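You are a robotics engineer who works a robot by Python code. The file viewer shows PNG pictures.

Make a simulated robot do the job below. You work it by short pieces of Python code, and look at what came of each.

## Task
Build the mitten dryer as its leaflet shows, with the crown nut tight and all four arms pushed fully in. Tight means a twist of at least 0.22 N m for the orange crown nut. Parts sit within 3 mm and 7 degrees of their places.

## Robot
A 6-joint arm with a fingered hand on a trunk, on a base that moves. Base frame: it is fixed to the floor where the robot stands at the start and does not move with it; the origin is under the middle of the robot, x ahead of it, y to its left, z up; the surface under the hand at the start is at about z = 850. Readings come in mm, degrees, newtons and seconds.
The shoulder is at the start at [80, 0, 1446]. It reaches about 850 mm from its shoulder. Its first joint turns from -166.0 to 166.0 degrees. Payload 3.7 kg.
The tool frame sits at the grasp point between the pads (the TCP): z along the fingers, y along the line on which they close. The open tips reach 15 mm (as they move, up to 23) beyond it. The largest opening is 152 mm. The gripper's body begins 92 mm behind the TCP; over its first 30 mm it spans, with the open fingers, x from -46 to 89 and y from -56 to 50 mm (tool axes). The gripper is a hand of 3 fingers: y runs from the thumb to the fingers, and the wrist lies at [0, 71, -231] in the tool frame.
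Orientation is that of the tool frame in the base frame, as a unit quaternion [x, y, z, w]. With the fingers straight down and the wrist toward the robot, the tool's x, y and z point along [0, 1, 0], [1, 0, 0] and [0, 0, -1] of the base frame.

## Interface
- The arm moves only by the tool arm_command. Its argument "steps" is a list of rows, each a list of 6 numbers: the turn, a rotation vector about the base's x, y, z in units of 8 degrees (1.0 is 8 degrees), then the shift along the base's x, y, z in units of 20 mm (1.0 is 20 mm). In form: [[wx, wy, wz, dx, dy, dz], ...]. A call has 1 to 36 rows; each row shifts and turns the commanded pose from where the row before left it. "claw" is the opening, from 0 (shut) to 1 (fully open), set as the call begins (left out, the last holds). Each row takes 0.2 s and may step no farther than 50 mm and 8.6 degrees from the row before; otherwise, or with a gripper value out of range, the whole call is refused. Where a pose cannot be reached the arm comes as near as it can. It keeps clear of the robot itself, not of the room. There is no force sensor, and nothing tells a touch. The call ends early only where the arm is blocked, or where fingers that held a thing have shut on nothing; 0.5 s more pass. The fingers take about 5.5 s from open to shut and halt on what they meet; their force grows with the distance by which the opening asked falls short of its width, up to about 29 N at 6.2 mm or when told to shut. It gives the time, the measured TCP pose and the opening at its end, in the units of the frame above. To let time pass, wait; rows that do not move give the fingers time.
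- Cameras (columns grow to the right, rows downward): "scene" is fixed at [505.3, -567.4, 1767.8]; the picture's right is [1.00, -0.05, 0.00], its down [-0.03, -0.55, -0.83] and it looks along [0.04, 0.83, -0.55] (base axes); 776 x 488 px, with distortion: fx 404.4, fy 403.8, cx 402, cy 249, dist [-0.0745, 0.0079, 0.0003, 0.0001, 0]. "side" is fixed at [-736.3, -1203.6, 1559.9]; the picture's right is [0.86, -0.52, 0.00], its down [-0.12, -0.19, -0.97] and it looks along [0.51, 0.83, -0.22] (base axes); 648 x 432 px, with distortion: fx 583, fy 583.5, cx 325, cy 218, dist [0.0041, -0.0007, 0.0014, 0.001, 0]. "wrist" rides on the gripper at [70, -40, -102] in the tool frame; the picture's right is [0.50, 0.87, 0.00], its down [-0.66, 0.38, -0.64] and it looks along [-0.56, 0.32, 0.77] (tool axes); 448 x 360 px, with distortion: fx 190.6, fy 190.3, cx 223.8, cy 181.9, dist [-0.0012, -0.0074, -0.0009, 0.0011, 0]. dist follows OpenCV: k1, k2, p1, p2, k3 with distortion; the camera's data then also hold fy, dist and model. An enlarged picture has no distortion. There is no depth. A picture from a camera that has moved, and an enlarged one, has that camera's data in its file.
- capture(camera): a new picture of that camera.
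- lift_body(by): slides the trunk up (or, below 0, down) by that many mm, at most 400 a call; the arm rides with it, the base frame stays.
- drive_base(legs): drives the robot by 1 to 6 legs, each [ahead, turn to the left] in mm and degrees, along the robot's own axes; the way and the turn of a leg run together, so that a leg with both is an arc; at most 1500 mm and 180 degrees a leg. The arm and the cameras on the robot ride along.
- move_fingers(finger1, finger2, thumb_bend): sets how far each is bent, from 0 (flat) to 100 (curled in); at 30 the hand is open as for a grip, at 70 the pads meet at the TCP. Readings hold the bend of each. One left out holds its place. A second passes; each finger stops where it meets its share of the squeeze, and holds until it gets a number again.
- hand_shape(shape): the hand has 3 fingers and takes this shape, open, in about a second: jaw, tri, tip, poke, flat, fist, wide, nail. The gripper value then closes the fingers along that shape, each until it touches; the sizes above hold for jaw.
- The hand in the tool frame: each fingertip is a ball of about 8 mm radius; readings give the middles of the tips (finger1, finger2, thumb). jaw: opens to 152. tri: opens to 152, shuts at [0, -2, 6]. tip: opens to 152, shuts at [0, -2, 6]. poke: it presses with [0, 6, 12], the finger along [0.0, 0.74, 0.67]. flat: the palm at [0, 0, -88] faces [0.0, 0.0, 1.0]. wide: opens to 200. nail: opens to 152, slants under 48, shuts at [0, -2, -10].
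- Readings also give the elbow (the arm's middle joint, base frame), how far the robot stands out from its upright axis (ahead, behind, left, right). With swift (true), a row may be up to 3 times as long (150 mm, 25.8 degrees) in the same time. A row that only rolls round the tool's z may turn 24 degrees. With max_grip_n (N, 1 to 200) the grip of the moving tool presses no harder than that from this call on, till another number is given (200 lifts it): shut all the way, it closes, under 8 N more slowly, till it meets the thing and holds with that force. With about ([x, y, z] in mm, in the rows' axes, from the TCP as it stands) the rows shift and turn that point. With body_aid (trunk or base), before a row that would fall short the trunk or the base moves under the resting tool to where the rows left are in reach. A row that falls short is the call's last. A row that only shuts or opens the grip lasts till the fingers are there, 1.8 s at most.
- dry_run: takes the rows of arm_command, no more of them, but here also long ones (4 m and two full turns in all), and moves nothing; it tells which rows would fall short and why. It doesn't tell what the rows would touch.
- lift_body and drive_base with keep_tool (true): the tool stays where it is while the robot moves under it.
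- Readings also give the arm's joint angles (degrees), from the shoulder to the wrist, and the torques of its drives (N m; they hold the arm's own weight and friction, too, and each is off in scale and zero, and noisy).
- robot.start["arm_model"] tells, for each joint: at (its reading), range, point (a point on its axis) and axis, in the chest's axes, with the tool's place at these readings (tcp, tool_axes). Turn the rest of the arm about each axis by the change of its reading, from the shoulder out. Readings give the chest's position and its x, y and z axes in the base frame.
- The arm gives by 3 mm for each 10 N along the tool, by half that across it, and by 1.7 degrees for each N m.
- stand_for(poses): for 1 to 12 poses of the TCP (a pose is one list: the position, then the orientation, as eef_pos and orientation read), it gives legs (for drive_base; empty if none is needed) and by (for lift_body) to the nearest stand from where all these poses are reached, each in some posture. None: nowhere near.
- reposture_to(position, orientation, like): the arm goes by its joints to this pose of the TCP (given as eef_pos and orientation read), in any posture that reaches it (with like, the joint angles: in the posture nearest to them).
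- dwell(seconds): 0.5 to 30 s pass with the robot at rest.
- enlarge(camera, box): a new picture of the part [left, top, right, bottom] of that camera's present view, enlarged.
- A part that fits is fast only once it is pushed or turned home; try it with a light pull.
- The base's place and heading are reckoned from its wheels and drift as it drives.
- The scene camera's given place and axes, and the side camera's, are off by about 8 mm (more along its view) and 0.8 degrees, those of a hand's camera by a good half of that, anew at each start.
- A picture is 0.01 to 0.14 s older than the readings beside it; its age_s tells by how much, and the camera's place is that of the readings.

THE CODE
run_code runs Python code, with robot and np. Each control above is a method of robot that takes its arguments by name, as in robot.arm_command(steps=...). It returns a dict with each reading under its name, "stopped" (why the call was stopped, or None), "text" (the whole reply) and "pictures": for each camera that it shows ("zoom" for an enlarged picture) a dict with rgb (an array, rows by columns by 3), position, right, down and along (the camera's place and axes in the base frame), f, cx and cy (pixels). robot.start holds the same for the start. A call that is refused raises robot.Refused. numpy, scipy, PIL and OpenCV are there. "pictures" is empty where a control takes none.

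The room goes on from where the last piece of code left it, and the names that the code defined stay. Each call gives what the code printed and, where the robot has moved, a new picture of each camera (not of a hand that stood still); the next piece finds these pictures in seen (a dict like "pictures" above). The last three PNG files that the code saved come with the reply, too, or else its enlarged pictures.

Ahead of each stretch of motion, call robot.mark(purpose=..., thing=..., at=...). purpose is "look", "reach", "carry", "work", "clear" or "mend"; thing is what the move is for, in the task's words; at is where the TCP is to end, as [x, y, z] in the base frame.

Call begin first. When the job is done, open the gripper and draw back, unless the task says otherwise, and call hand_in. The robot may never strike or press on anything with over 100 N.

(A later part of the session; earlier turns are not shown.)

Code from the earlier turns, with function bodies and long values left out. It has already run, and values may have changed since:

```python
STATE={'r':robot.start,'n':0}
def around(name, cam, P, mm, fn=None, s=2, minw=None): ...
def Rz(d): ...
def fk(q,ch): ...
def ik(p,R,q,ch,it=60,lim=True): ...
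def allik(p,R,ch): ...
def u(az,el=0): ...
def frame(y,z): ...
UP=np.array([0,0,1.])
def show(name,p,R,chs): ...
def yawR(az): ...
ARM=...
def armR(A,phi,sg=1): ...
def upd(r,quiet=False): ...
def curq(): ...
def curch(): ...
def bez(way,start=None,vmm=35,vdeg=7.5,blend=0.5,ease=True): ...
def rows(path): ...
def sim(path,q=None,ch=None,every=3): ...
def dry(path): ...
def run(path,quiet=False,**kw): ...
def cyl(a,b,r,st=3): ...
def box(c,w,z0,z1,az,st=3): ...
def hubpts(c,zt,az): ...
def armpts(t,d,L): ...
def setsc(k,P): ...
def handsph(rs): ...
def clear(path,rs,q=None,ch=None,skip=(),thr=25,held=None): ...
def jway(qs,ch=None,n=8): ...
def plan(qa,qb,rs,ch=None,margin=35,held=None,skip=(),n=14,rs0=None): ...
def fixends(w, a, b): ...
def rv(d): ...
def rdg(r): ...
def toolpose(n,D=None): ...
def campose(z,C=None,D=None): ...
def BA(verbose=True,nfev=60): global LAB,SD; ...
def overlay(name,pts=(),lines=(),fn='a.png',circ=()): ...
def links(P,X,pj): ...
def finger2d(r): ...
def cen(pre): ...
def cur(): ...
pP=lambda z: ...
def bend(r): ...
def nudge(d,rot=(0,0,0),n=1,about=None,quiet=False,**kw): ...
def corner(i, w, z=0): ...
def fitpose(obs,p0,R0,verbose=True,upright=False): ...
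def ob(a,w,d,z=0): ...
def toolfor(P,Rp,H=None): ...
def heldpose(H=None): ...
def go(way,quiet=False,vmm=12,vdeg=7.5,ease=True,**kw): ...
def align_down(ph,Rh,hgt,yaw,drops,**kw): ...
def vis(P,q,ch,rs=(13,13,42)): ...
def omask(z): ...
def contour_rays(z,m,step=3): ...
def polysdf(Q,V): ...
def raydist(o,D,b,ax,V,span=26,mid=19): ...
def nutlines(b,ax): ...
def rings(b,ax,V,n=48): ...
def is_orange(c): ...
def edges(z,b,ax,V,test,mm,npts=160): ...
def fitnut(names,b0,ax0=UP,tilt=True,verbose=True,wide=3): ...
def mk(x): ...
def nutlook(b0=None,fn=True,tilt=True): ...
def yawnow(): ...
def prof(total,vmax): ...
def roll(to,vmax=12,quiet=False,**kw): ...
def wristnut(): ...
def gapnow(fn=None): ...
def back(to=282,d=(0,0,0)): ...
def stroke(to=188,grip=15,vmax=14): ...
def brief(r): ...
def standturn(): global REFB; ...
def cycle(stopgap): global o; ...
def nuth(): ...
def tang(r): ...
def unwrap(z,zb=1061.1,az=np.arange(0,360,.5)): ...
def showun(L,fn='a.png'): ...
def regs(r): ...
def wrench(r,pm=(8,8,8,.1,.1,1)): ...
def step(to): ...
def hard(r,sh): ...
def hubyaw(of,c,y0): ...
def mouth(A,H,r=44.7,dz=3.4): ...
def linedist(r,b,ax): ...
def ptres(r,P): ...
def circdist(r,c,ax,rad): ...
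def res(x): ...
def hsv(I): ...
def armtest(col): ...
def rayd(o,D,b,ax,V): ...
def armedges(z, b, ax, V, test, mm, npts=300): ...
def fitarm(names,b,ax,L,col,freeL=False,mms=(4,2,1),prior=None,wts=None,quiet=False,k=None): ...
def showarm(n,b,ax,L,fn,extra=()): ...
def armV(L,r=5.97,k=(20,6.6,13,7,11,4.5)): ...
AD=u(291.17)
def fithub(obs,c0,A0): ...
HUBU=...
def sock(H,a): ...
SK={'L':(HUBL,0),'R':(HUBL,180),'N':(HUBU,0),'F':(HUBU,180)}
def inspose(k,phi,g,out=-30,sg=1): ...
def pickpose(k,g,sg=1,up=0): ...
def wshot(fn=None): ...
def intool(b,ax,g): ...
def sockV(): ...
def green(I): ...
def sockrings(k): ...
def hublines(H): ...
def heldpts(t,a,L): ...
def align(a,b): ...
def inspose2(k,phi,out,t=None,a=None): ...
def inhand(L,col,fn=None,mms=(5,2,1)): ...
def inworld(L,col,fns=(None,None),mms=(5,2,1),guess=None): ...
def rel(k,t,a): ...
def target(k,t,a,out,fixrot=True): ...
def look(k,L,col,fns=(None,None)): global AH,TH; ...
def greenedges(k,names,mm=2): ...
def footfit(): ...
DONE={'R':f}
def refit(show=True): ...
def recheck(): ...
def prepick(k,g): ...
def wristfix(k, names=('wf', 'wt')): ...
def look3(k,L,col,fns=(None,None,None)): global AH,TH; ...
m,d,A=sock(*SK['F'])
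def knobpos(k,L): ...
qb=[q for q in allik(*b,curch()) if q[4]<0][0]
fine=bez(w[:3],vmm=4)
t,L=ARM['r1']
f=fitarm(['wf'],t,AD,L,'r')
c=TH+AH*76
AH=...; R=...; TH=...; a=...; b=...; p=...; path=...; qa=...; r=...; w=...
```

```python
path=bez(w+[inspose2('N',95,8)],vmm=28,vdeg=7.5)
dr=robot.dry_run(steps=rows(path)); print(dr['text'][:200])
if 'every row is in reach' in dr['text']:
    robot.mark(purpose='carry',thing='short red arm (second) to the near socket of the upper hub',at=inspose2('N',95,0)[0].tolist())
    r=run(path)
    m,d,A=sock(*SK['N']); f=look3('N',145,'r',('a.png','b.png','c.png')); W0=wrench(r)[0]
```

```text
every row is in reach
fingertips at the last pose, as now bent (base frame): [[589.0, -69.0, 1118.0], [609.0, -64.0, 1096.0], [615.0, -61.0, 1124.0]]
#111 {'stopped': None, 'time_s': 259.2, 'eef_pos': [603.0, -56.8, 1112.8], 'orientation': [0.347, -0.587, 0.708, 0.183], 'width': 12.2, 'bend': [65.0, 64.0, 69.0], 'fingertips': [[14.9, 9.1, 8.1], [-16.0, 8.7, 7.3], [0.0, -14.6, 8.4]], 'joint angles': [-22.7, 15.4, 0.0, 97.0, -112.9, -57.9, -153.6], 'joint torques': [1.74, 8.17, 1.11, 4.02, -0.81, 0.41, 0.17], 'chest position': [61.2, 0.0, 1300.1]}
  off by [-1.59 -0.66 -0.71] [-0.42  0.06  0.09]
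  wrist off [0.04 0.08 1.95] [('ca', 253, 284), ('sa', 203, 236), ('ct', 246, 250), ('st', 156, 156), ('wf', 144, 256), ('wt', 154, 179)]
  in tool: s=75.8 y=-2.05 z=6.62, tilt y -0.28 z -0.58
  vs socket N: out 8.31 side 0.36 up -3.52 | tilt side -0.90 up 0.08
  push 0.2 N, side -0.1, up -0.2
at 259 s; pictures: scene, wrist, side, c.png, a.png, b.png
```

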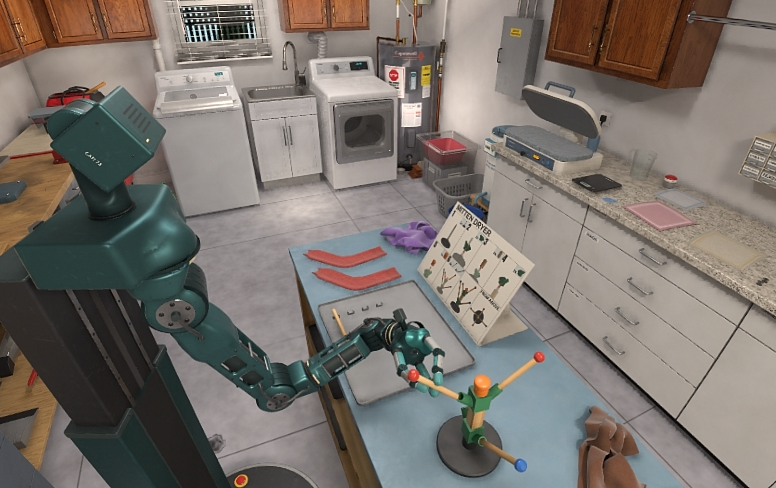

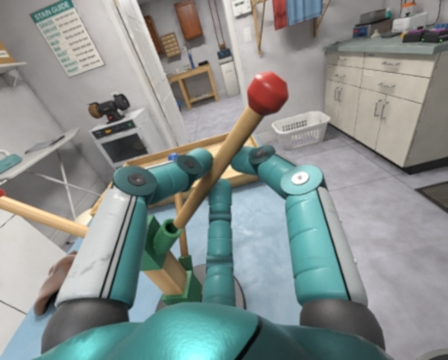

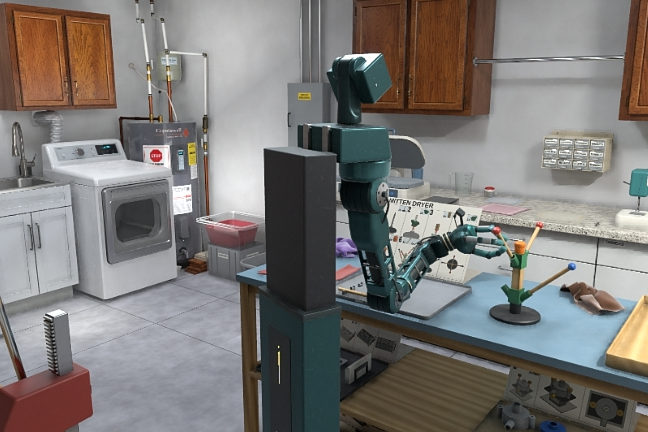

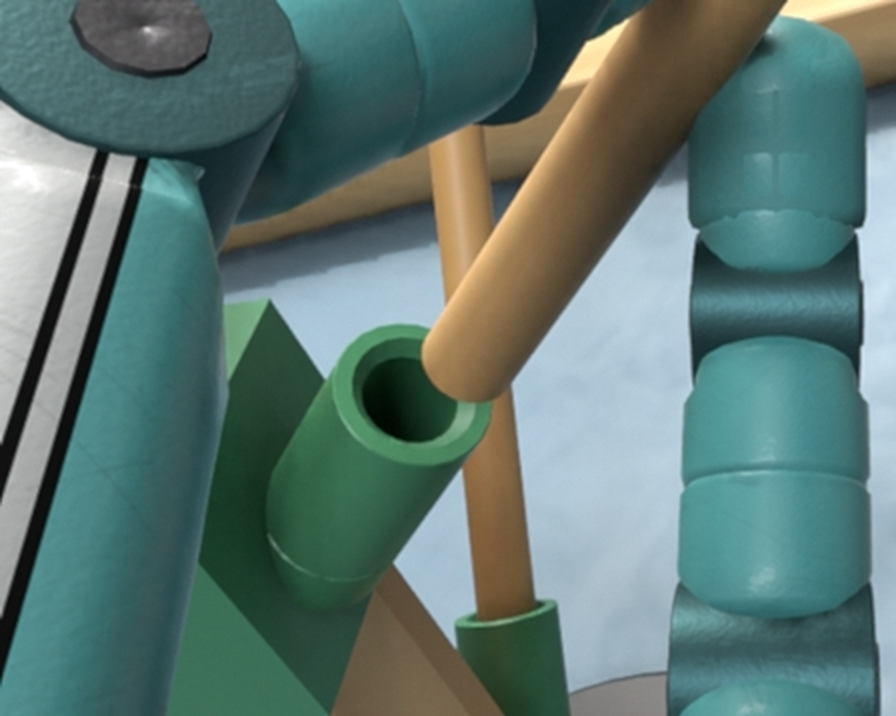

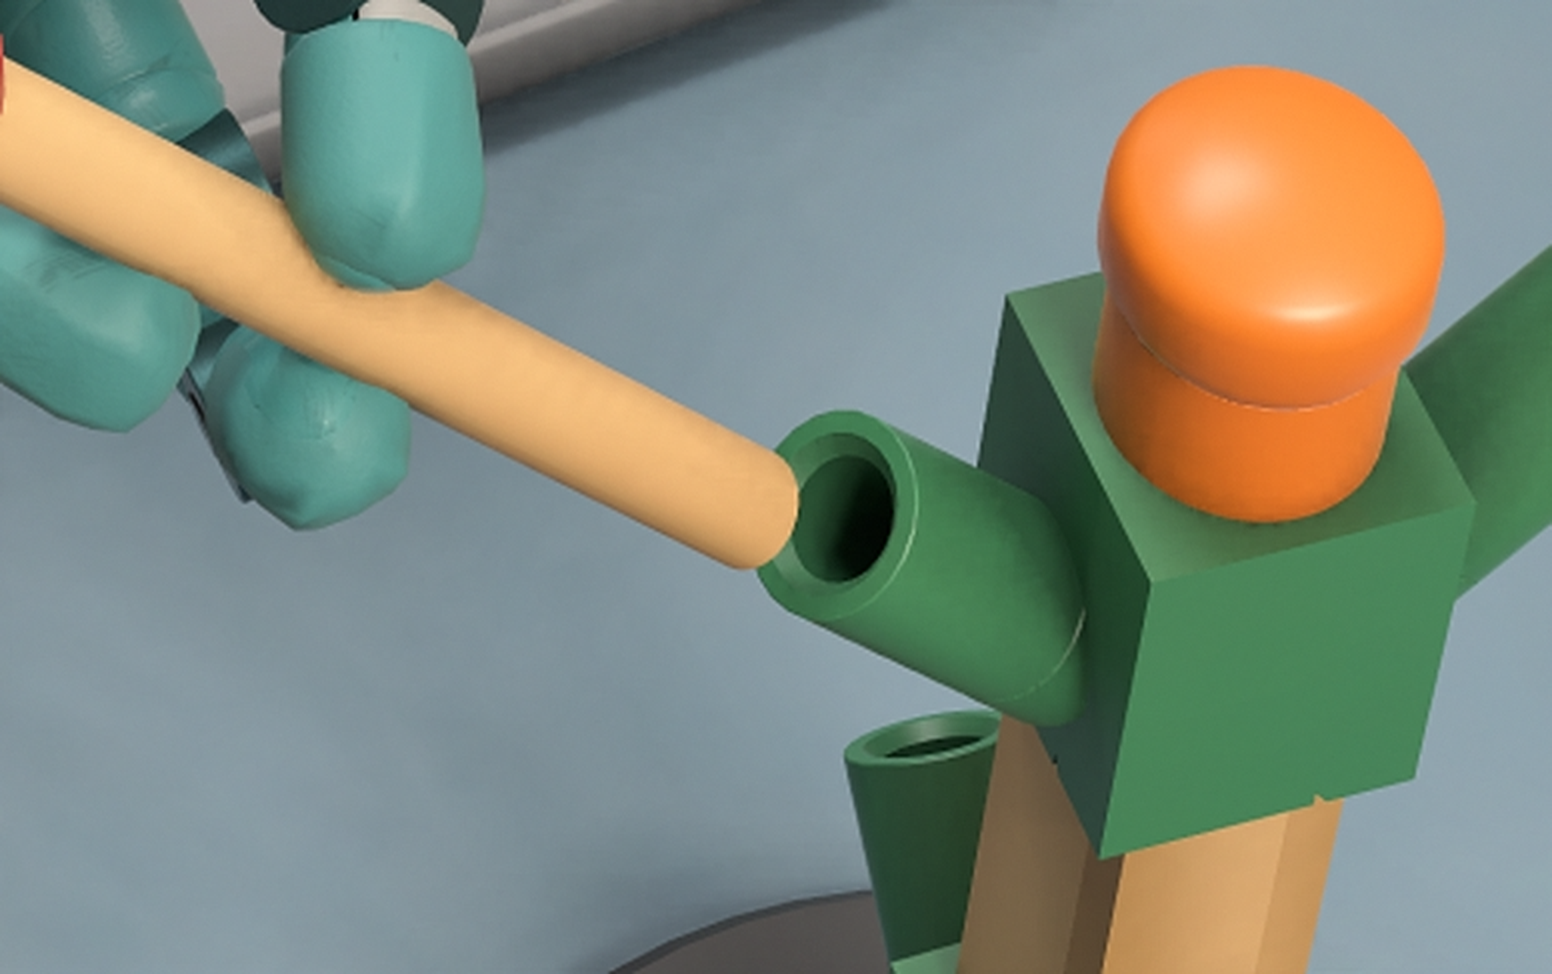

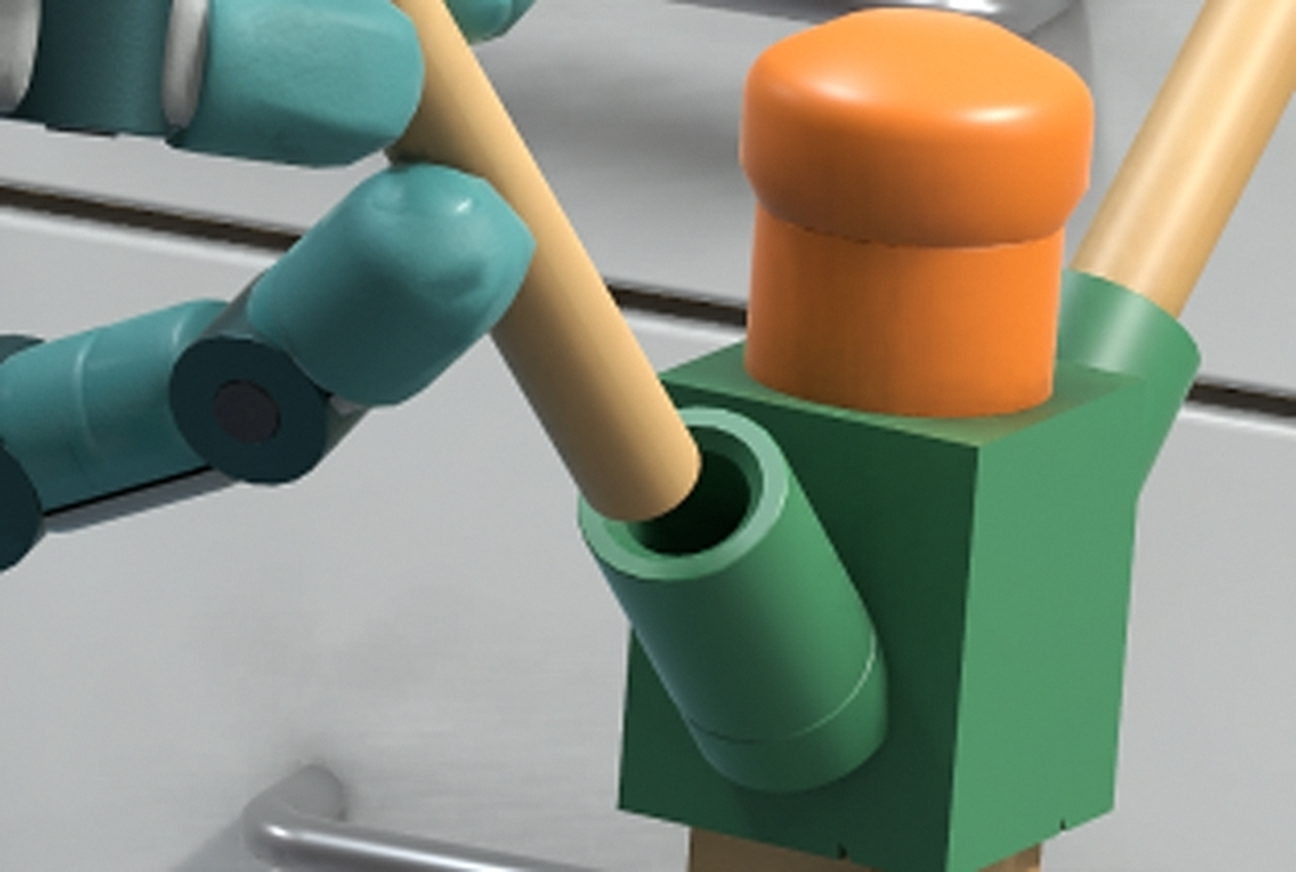

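```python
r=go([target('N',*f,2.5)],vmm=5)
f=look3('N',145,'r')
if np.linalg.norm(np.cross(f[0]-m,d))<2:
    robot.mark(purpose='work',thing='short red arm (second): push into its socket',at=target('N',*f,-30)[0].tolist())
    r=go([target('N',*f,0),target('N',*f,-28)],vmm=5)
    f=look3('N',145,'r'); x=greenedges('N',['ct','st'])
    if np.linalg.norm(x)<1.5:
        OV=7; r=nudge(-d*((f[0]-m)@d+29.5+OV),n=4); f=look('N',145,'r',('a.png','b.png')); greenedges('N',['ct','st']); footfit()
```

```text
#112 {'stopped': None, 'time_s': 260.2, 'eef_pos': [610.4, -53.6, 1110.2], 'orientation': [0.351, -0.593, 0.704, 0.174], 'width': 12.2, 'bend': [65.0, 64.0, 69.0], 'fingertips': [[14.9, 9.1, 8.1], [-16.0, 8.7, 7.3], [0.0, -14.6, 8.4]], 'joint angles': [-22.7, 16.4, 0.0, 95.7, -112.2, -57.9, -152.8], 'joint torques': [1.45, 9.23, 1.46, 4.09, -0.91, 0.26, 0.12], 'chest position': [61.3, -0.1, 1300.1]}
  off by [ 1.22  2.21 -1.08] [ 0.46 -0.15  0.03]
  wrist off [0.81 0.84 1.44] [('ca', 250, 284), ('sa', 204, 234), ('ct', 236, 239), ('st', 155, 156), ('wf', 134, 246), ('wt', 167, 185)]
  in tool: s=75.2 y=-1.56 z=7.63, tilt y -0.34 z -0.66
  vs socket N: out 1.14 side -1.12 up 0.25 | tilt side 0.23 up -0.20
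  push 0.7 N, side -1.1, up 0.8
#113 {'stopped': None, 'time_s': 262.1, 'eef_pos': [629.2, -54.5, 1092.2], 'orientation': [0.352, -0.59, 0.704, 0.178], 'width': 12.3, 'bend': [65.0, 64.0, 69.0], 'fingertips': [[14.9, 9.1, 8.1], [-16.0, 8.7, 7.3], [0.0, -14.6, 8.4]], 'joint angles': [-21.6, 18.8, 0.0, 87.7, -115.2, -59.1, -146.6], 'joint torques': [2.42, 9.88, 1.57, 4.42, -0.87, 0.37, 0.18], 'chest position': [61.1, 0.1, 1300.1]}
  off by [-1.03 -3.97  2.  ] [-0.1   0.16  0.07]
  wrist off [ 0.2  -0.17  1.57] [('ca', 209, 235), ('sa', 163, 180), ('ct', 213, 234), ('st', 103, 104), ('wf', 127, 225), ('wt', 95, 118)]
  in tool: s=75.4 y=-2.11 z=6.38, tilt y -0.31 z 1.15
  vs socket N: out -25.43 side -0.04 up 0.14 | tilt side 1.81 up 0.31
  push 0.4 N, side 1.7, up 1.5
  socket shift: out 0.13 side 0.16 up -0.16 (n=96)
#114 {'stopped': None, 'time_s': 263.4, 'eef_pos': [632.8, -53.7, 1086.7], 'orientation': [0.346, -0.59, 0.707, 0.18], 'width': 12.7, 'bend': [64.0, 65.0, 69.0], 'fingertips': [[15.9, 9.3, 8.1], [-16.0, 8.7, 7.3], [0.0, -14.6, 8.4]], 'joint angles': [-21.6, 20.0, 0.0, 84.2, -116.9, -60.4, -144.3], 'joint torques': [0.54, 8.04, 1.25, 1.94, 1.24, 1.64, 1.18], 'chest position': [57.7, 0.9, 1298.2]}
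  off by [-4.75  0.25  1.32] [-0.4  -0.34 -0.48]
arm tip [ 686.52  -46.63 1037.06] az -165.92 el 45.06 L 145.0 ['ca 200/229 rms0.17 mean0.03 tip0 knob63', 'sa 148/170 rms0.15 mean-0.01 tip0 knob58', 'ct 157/178 rms0.14 mean0.00 tip0 knob13', 'st 75/77 rms0.06 mean-0.01 tip0 knob0']
  in tool: s=72.6 y=-3.96 z=7.04, tilt y -0.33 z 1.11
  vs socket N: out -29.42 side 0.16 up 0.04 | tilt side 1.11 up 0.08
  push 9.9 N, side 0.2, up 0.1; stand shift
  socket shift: out 0.98 side 0.93 up 0.44 (n=91)
  foot [-2.07 -1.66  1.32] 239 0.18
at 263 s; pictures: scene, wrist, side, a.png, b.png
```

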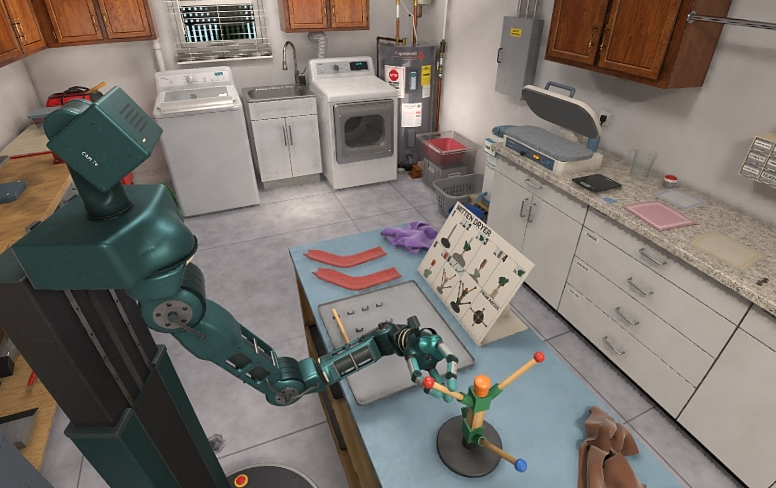

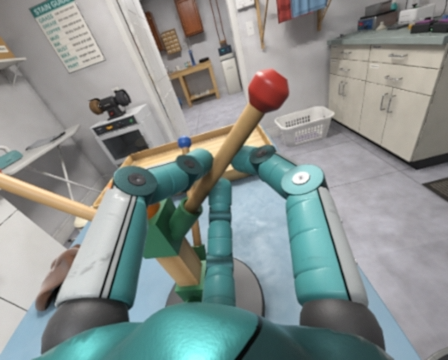

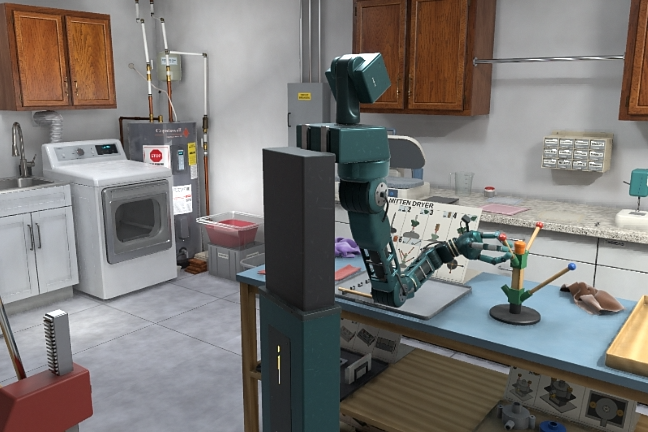

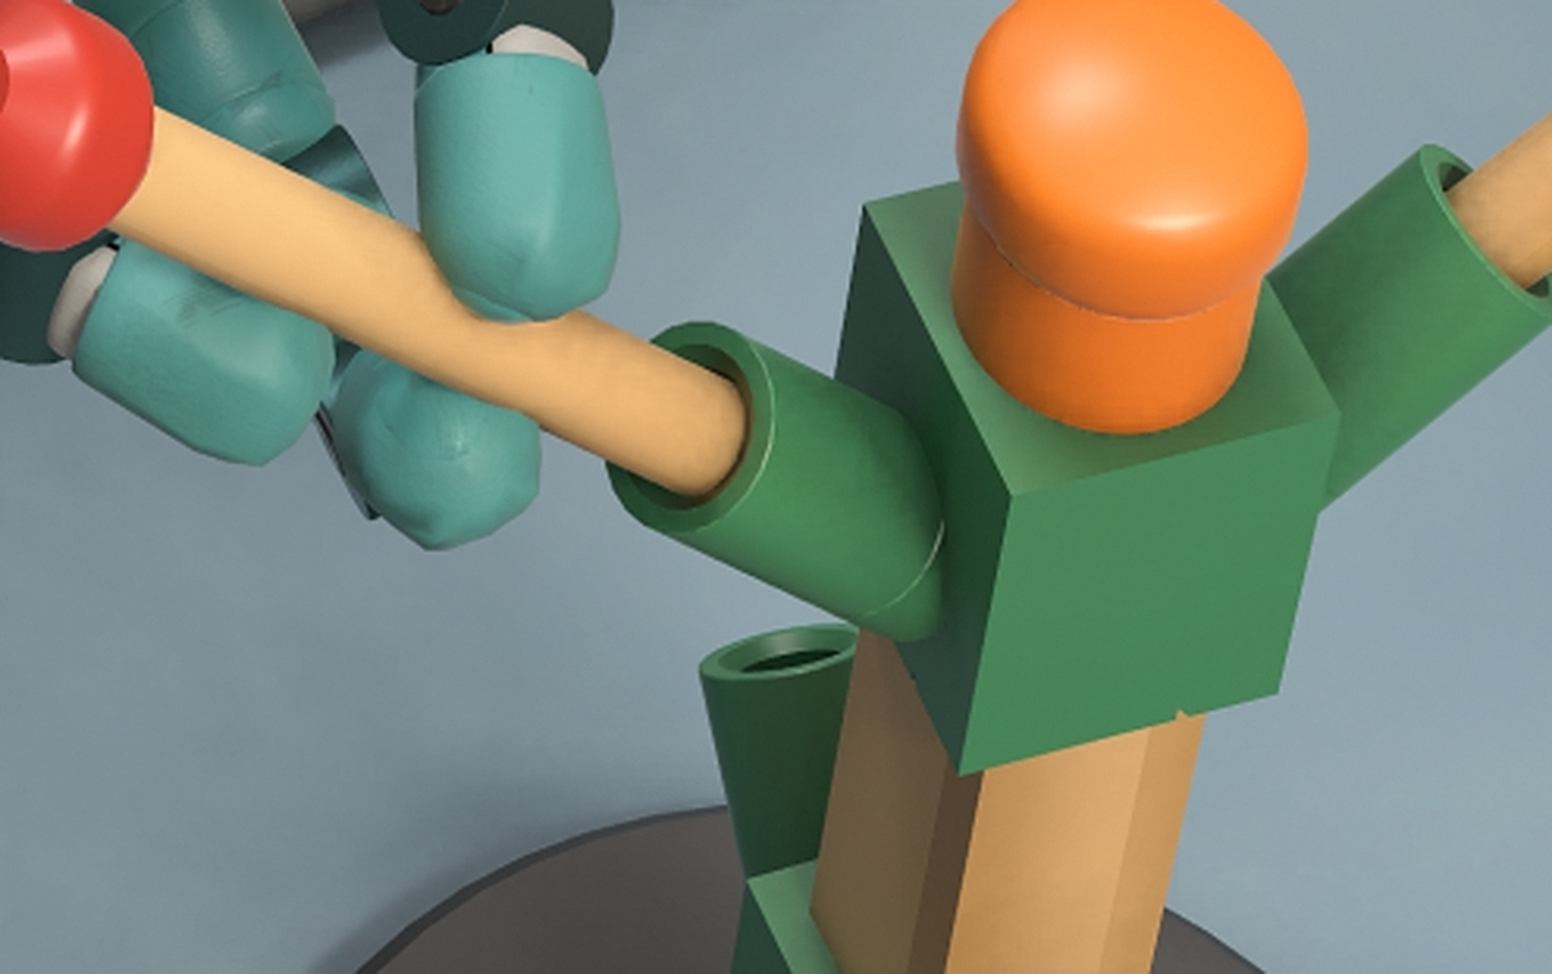

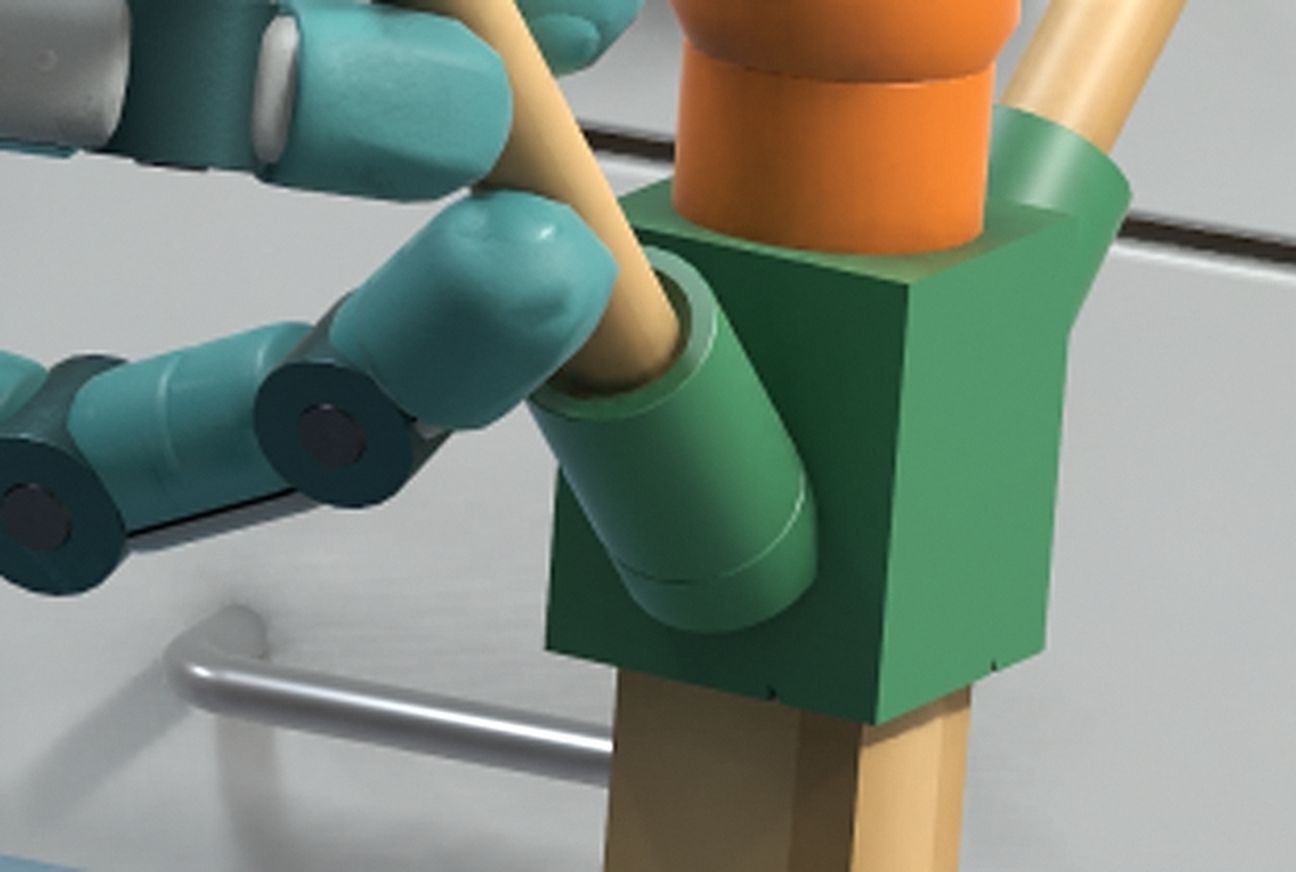

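```python
robot.mark(purpose='clear',thing='short red arm (second)',at=(cur()[0]-cur()[1][:,2]*36).tolist())
r=nudge(d*5.5,n=2)
r=upd(robot.arm_command(steps=[[0]*6]*3,claw=0.225))
f=look('N',145,'r',('a.png',None)); DONE['N']=f; setsc('inN',armpts(*f,145))
p,R=cur(); c=TH+AH*(-TH[0]/AH[0]); a=(p+R@np.array([5,c[1]+6.2,-36]),R); b=pickpose('b1',100,up=60)
qa,_=ik(*a,curq(),curch()); qb=[q for q in allik(*b,curch()) if q[4]<0][0]; print(qa,qb)
w=fixends(plan(qa,qb,(25,25,25),margin=45),a,b)
path=bez(w+[pickpose('b1',100,up=20)],vmm=32,vdeg=8); print(len(path)); sim(path,every=4); clear(path,(25,25,25),thr=60)
fine=bez(w[:3],vmm=4); clear(fine,(25,25,25),thr=30)
```

```text
#115 {'stopped': None, 'time_s': 264.1, 'eef_pos': [632.5, -52.6, 1087.4], 'orientation': [0.35, -0.591, 0.704, 0.178], 'width': 12.9, 'bend': [64.0, 65.0, 69.0], 'fingertips': [[14.9, 9.1, 8.2], [-16.0, 8.7, 7.3], [0.0, -14.6, 8.4]], 'joint angles': [-21.7, 19.6, 0.0, 85.5, -116.1, -60.0, -145.3], 'joint torques': [1.06, 8.95, 1.31, 3.92, 0.07, 1.0, 0.61], 'chest position': [60.3, -0.5, 1300.4]}
  off by [ 3.94  0.65 -1.52] [0.35 0.22 0.25]
#116 {'stopped': None, 'time_s': 265.9, 'eef_pos': [633.6, -52.1, 1084.7], 'orientation': [0.351, -0.591, 0.704, 0.177], 'width': 33.9, 'bend': [61.0, 61.0, 61.0], 'fingertips': [[22.8, 13.1, 6.2], [-22.3, 13.2, 5.6], [0.1, -26.2, 6.3]], 'joint angles': [-21.7, 19.6, 0.0, 85.4, -116.1, -59.8, -145.0], 'joint torques': [2.08, 9.48, 1.49, 4.43, -0.91, 0.22, 0.13], 'chest position': [60.3, 0.4, 1298.7]}
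arm tip [ 686.55  -46.86 1037.49] az -169.14 el 43.66 L 145.0 ['ca 222/249 rms0.15 mean-0.01 tip0 knob59', 'sa 150/174 rms0.15 mean0.01 tip0 knob65', 'ct 182/201 rms0.12 mean-0.01 tip0 knob5', 'st 78/82 rms0.05 mean-0.02 tip0 knob0']
  in tool: s=71.1 y=-1.85 z=4.65, tilt y 0.93 z -1.98
  vs socket N: out -29.10 side 0.39 up 0.33 | tilt side -1.19 up -1.32
  push -0.3 N, side 0.7, up 0.2; stand shift
[ -26.74   19.17   85.55 -116.36  -64.35 -147.13] [ -60.5    21.86  115.93  -24.76 -103.51 -154.03]
20
0 [ 634.  -53. 1085.] [ -22.   20.   85. -116.  -60. -145.] e0.0 dq0 elb [277.  55. 989.] wr [ 521.  151. 1022.]
4 [ 588.   27. 1062.] [ -36.   17.   94. -104.  -70. -156.] e0.0 dq6 elb [249.  79. 983.] wr [ 458.  229. 1044.]
8 [ 529.  125. 1019.] [ -51.   17.  107.  -82.  -85. -168.] e0.0 dq5 elb [225. 105. 983.] wr [ 373.  289. 1100.]
12 [465. 221. 980.] [ -59.   20.  115.  -60. -100. -168.] e0.0 dq6 elb [218. 131. 991.] wr [ 324.  309. 1154.]
16 [402. 317. 942.] [ -61.   22.  117.  -32. -104. -158.] e0.0 dq7 elb [218. 139. 995.] wr [ 316.  313. 1168.]
19 [384. 341. 895.] [ -61.   18.  112.  -24.  -96. -151.] e0.0 dq2 elb [208. 121. 985.] wr [ 318.  315. 1125.]
clear: {'post': (51.6, 'f2', 0), 'table': (27.8, 'th', 19), 'b1': (13.4, 'f2', 19), 'spacer': (49.5, 'f2', 0), 'hub2': (8.4, 'f2', 0), 'nut': (27.8, 'th', 0), 'crb1': (29.1, 'f1', 19), 'crr1': (20.6, 'th', 19), 'inN': (0.5, 'f1', 0)}
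clear: {'hub2': (8.4, 'f2', 0), 'nut': (27.8, 'th', 0), 'inN': (0.5, 'f1', 0)}
at 266 s; pictures: scene, wrist, side, a.png
```

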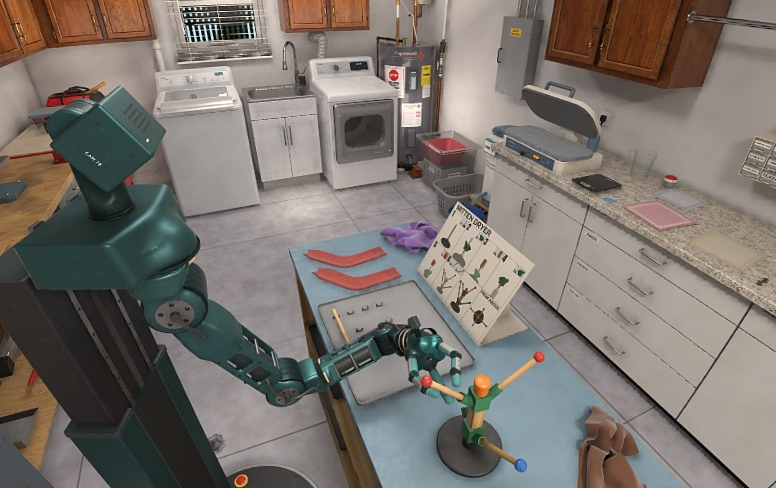

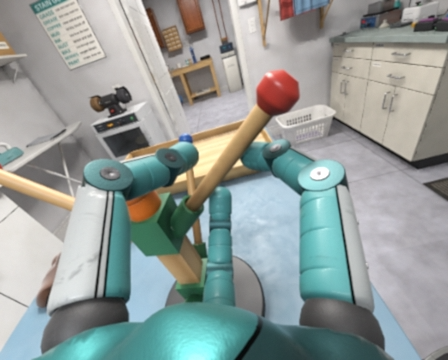

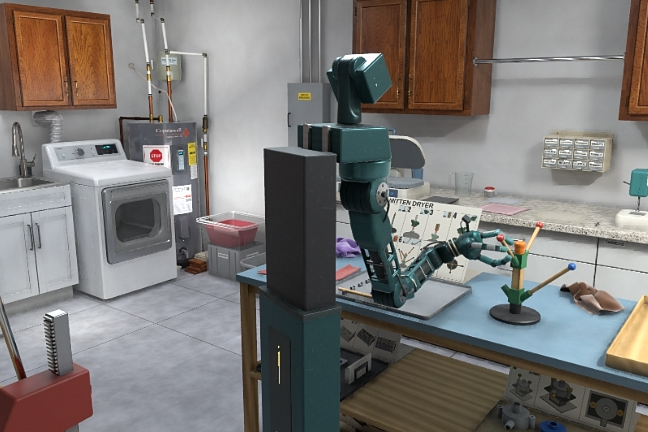

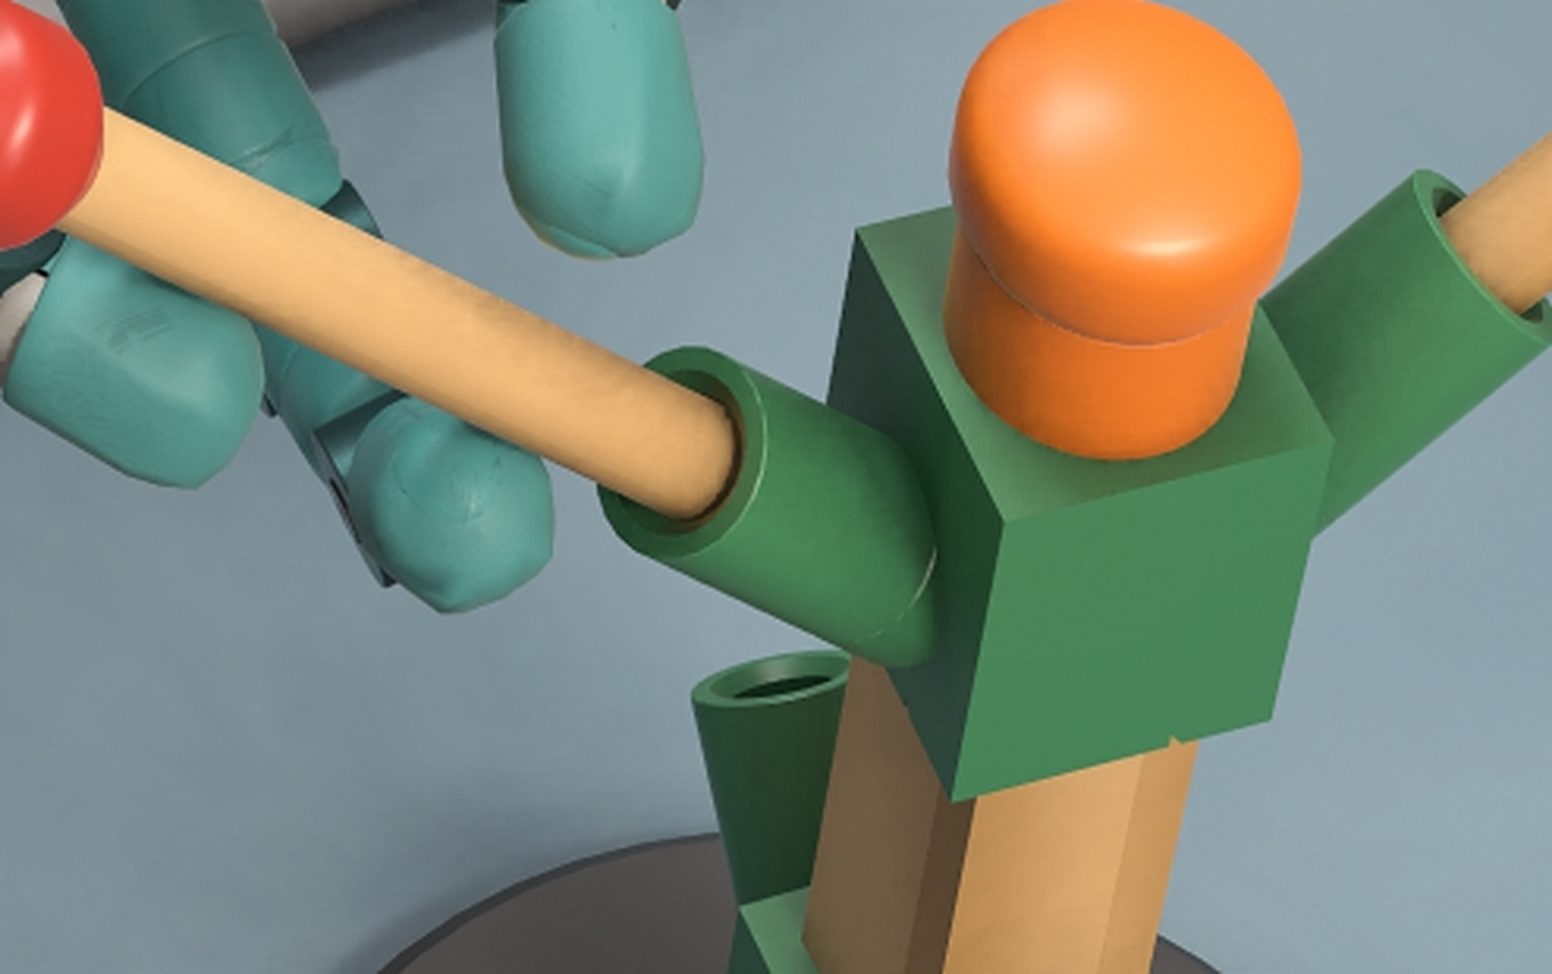

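```python
w0=(p+R@np.array([1,4.5,-2]),R,.3)
path=[(p,R)]+bez(w+[pickpose('b1',100,up=20)],start=w0[:2],vmm=32,vdeg=8)
robot.mark(purpose='reach',thing='long blue arm (second)',at=pickpose('b1',100)[0].tolist())
r=run(path)
refit(); recheck(); prepick('b1',100)
```

```text
#117 {'stopped': None, 'time_s': 270.3, 'eef_pos': [382.9, 342.7, 895.6], 'orientation': [0.826, -0.563, 0.0, 0.004], 'width': 33.9, 'bend': [61.0, 61.0, 61.0], 'fingertips': [[22.8, 13.1, 6.2], [-22.3, 13.2, 5.6], [0.1, -26.2, 6.3]], 'joint angles': [-60.9, 18.3, 0.0, 111.7, -24.2, -96.9, -150.7], 'joint torques': [1.61, 7.94, 1.72, 4.3, -0.27, 0.68, 0.25], 'chest position': [60.2, 0.6, 1298.7]}
  off by [-2.11  1.58  0.68] [-0.34  0.3   0.25]
hub LR [709.85 -40.99 945.35] 104.67 574 625
hub NF [ 709.93  -41.35 1061.12] 192.84 468 523
arm tip [715.92 -63.81 921.54] az -74.68 el 42.82 L 200.0 ['ca 245/261 rms0.19 mean-0.00 tip0 knob64', 'sa 248/254 rms0.13 mean-0.04 tip0 knob43', 'ct 177/181 rms0.11 mean-0.02 tip0 knob0', 'st 169/169 rms0.04 mean-0.02 tip0 knob0']
  vs socket R: out -29.46 side 0.09 up 0.31 | tilt side 0.48 up -2.17
arm tip [ 733.09  -35.61 1037.26] az 11.91 el 42.83 L 145.0 ['ca 228/240 rms0.12 mean0.01 tip0 knob54', 'sa 212/223 rms0.11 mean0.04 tip0 knob49', 'ct 169/169 rms0.02 mean0.02 tip0 knob0', 'st 120/120 rms0.02 mean0.02 tip0 knob0']
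  vs socket F: out -29.32 side 0.46 up 0.11 | tilt side -0.69 up -2.17
arm tip [ 686.7   -46.69 1037.64] az -167.12 el 43.07 L 145.0 ['ca 227/248 rms0.12 mean0.04 tip0 knob61', 'sa 216/234 rms0.14 mean0.01 tip0 knob64', 'ct 189/206 rms0.10 mean0.04 tip0 knob15', 'st 161/164 rms0.18 mean-0.14 tip0 knob0']
  vs socket N: out -29.07 side 0.04 up 0.40 | tilt side 0.03 up -1.93
arm tip [352.34 435.   867.12] az -69.09 el -0.70 L 200.0 ['wf 173/289 rms0.22 mean-0.09 tip6 knob51', 'wa 250/271 rms0.16 mean-0.06 tip15 knob0']
[-1.23 -0.92 -2.4 ]
  in tool: s=97.4 y=-5.63 z=29.51, tilt y 0.50 z 0.91
  in tool: s=97.8 y=-7.08 z=27.13, tilt y 0.25 z 0.21
at 270 s; pictures: scene, wrist, side, a.png, b.png, c.png
```

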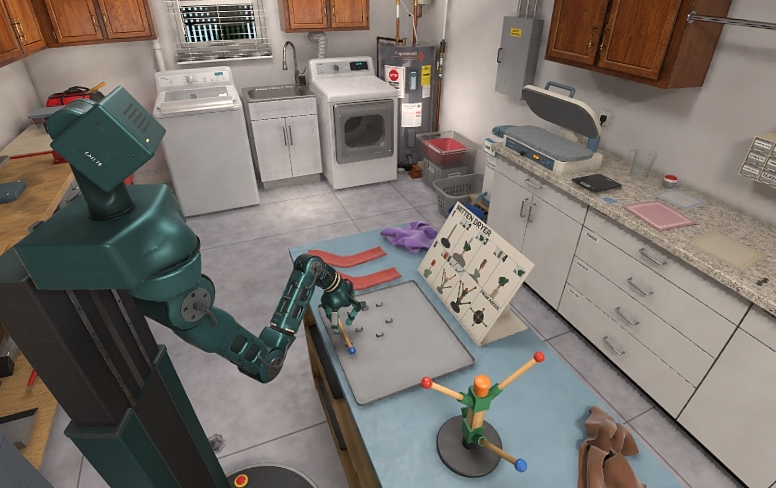

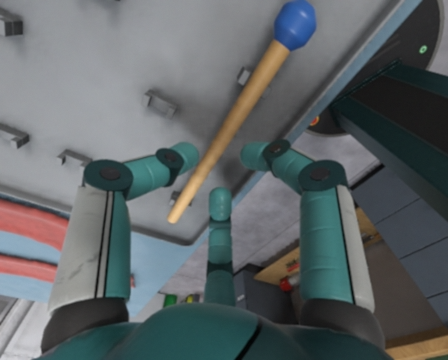

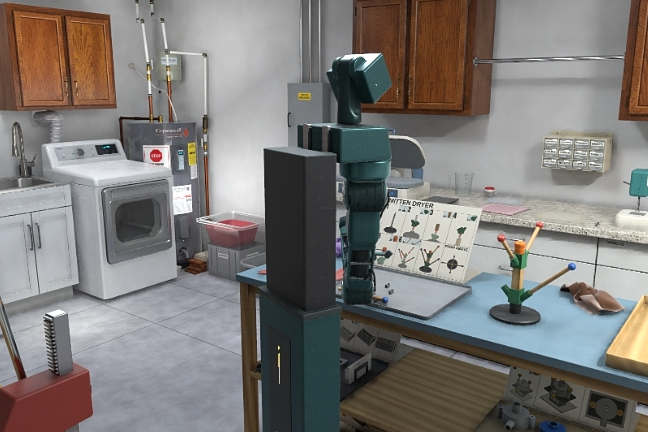

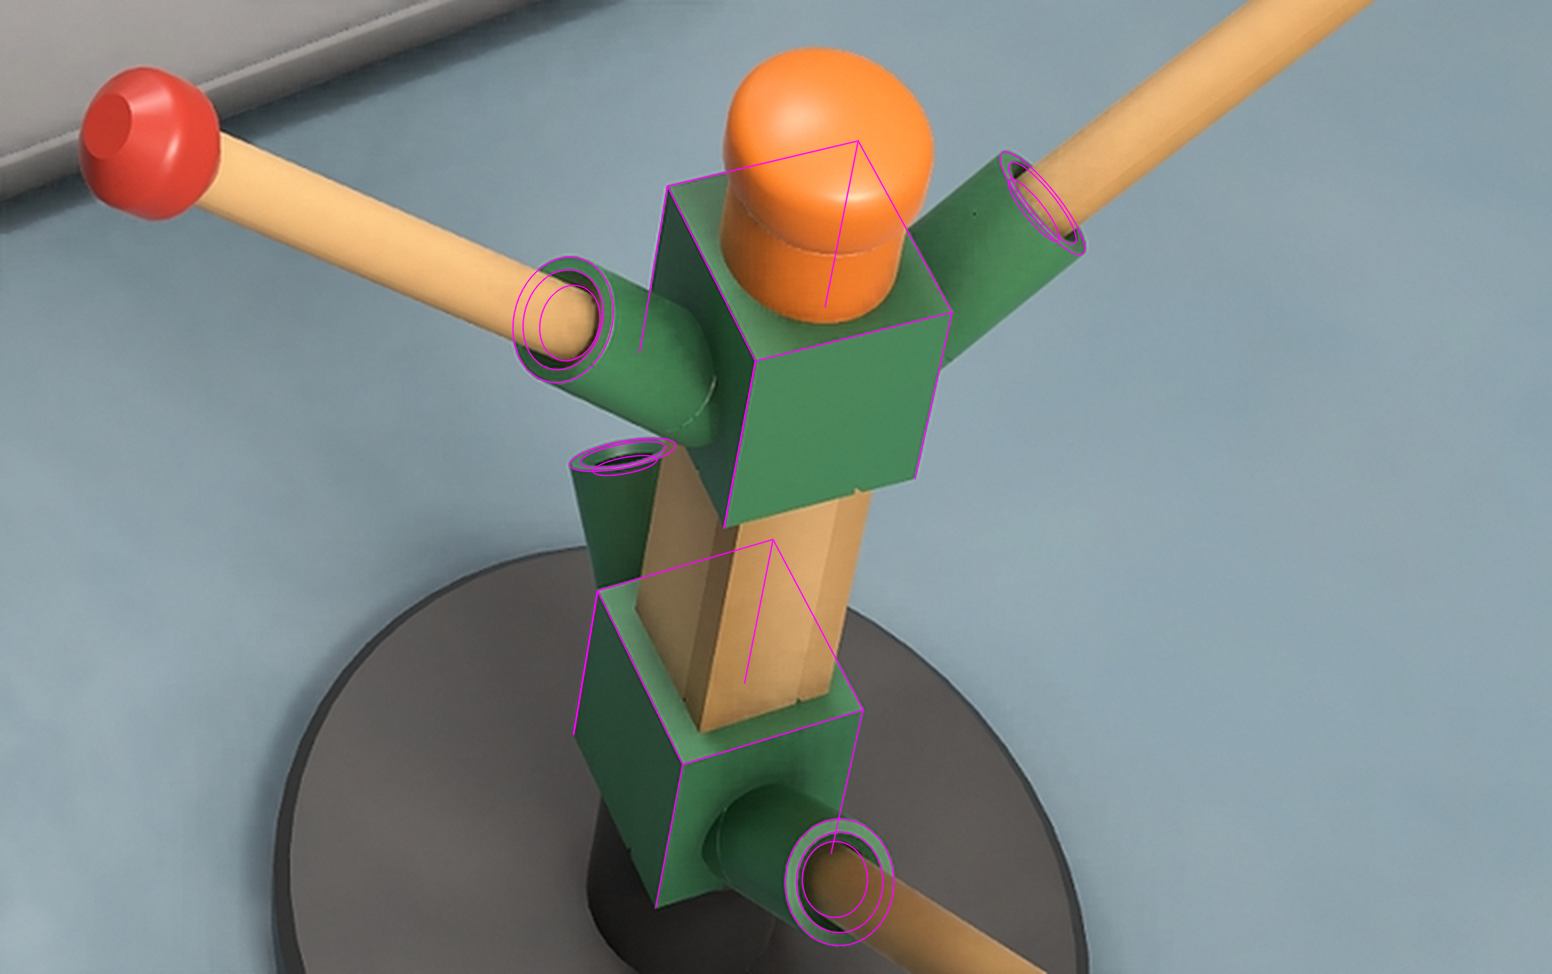

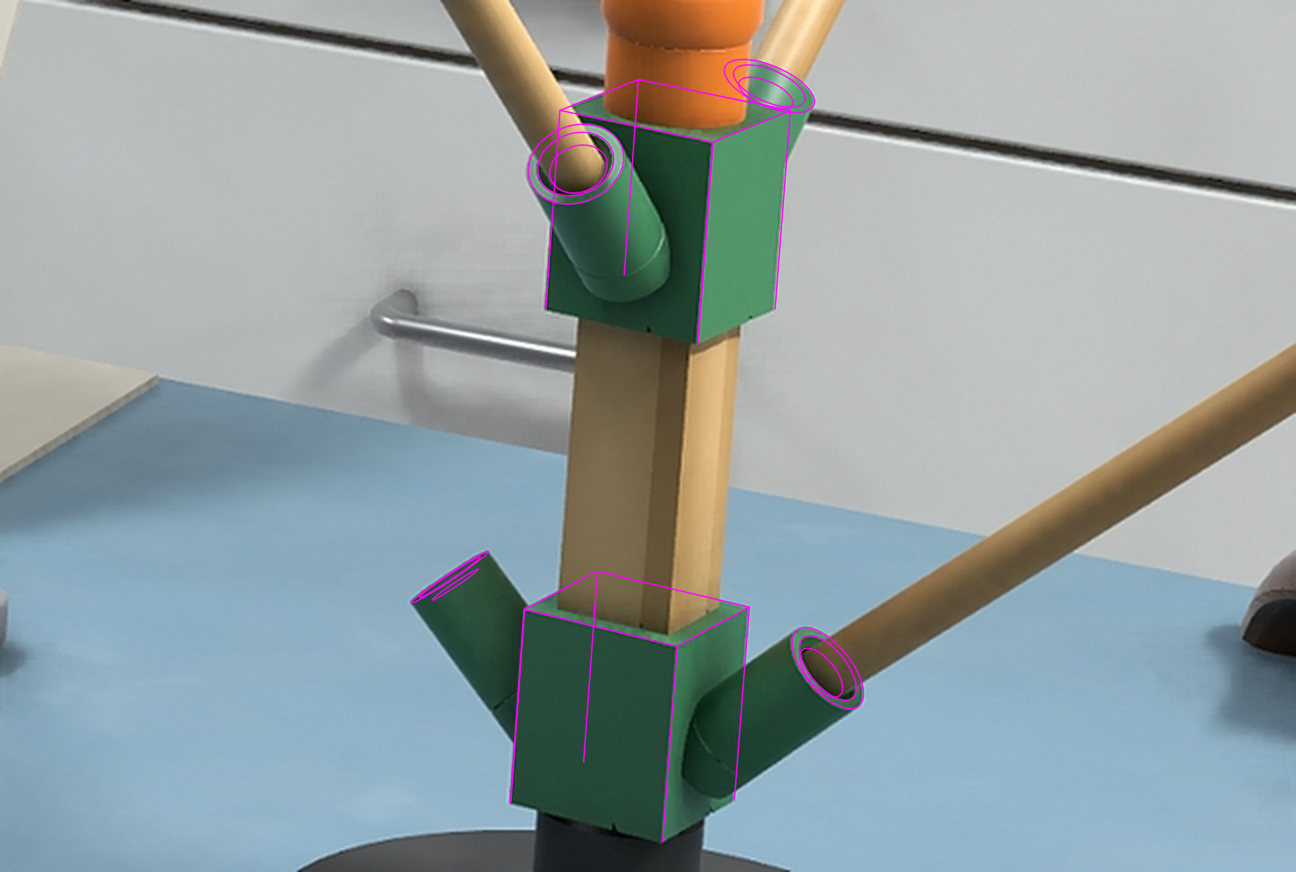

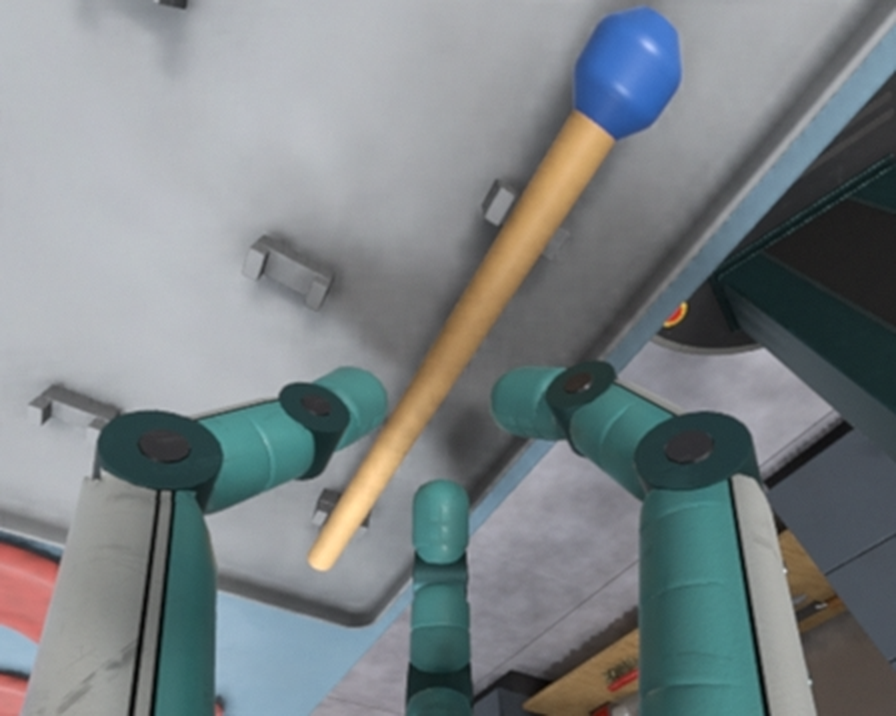

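```python
t,L=ARM['b1']; p,R=cur()
around('wa','wrist',t+AD*140+u(201.17)*20,130); around('ca','scene',t+AD*130,200)
LN=[[t+AD*s+u(201.17)*y+UP*(z-868.3) for s in(100,200)] for y,z in((30,854.1),(40,854.1))]
T=[(p+R@np.array(k),8) for k in STATE['r']['fingertips']]
overlay('wa',lines=LN,fn='a.png'); overlay('ca',lines=LN,circ=T,fn='b.png');
```

```text
at 270 s; pictures: a.png, b.png
```

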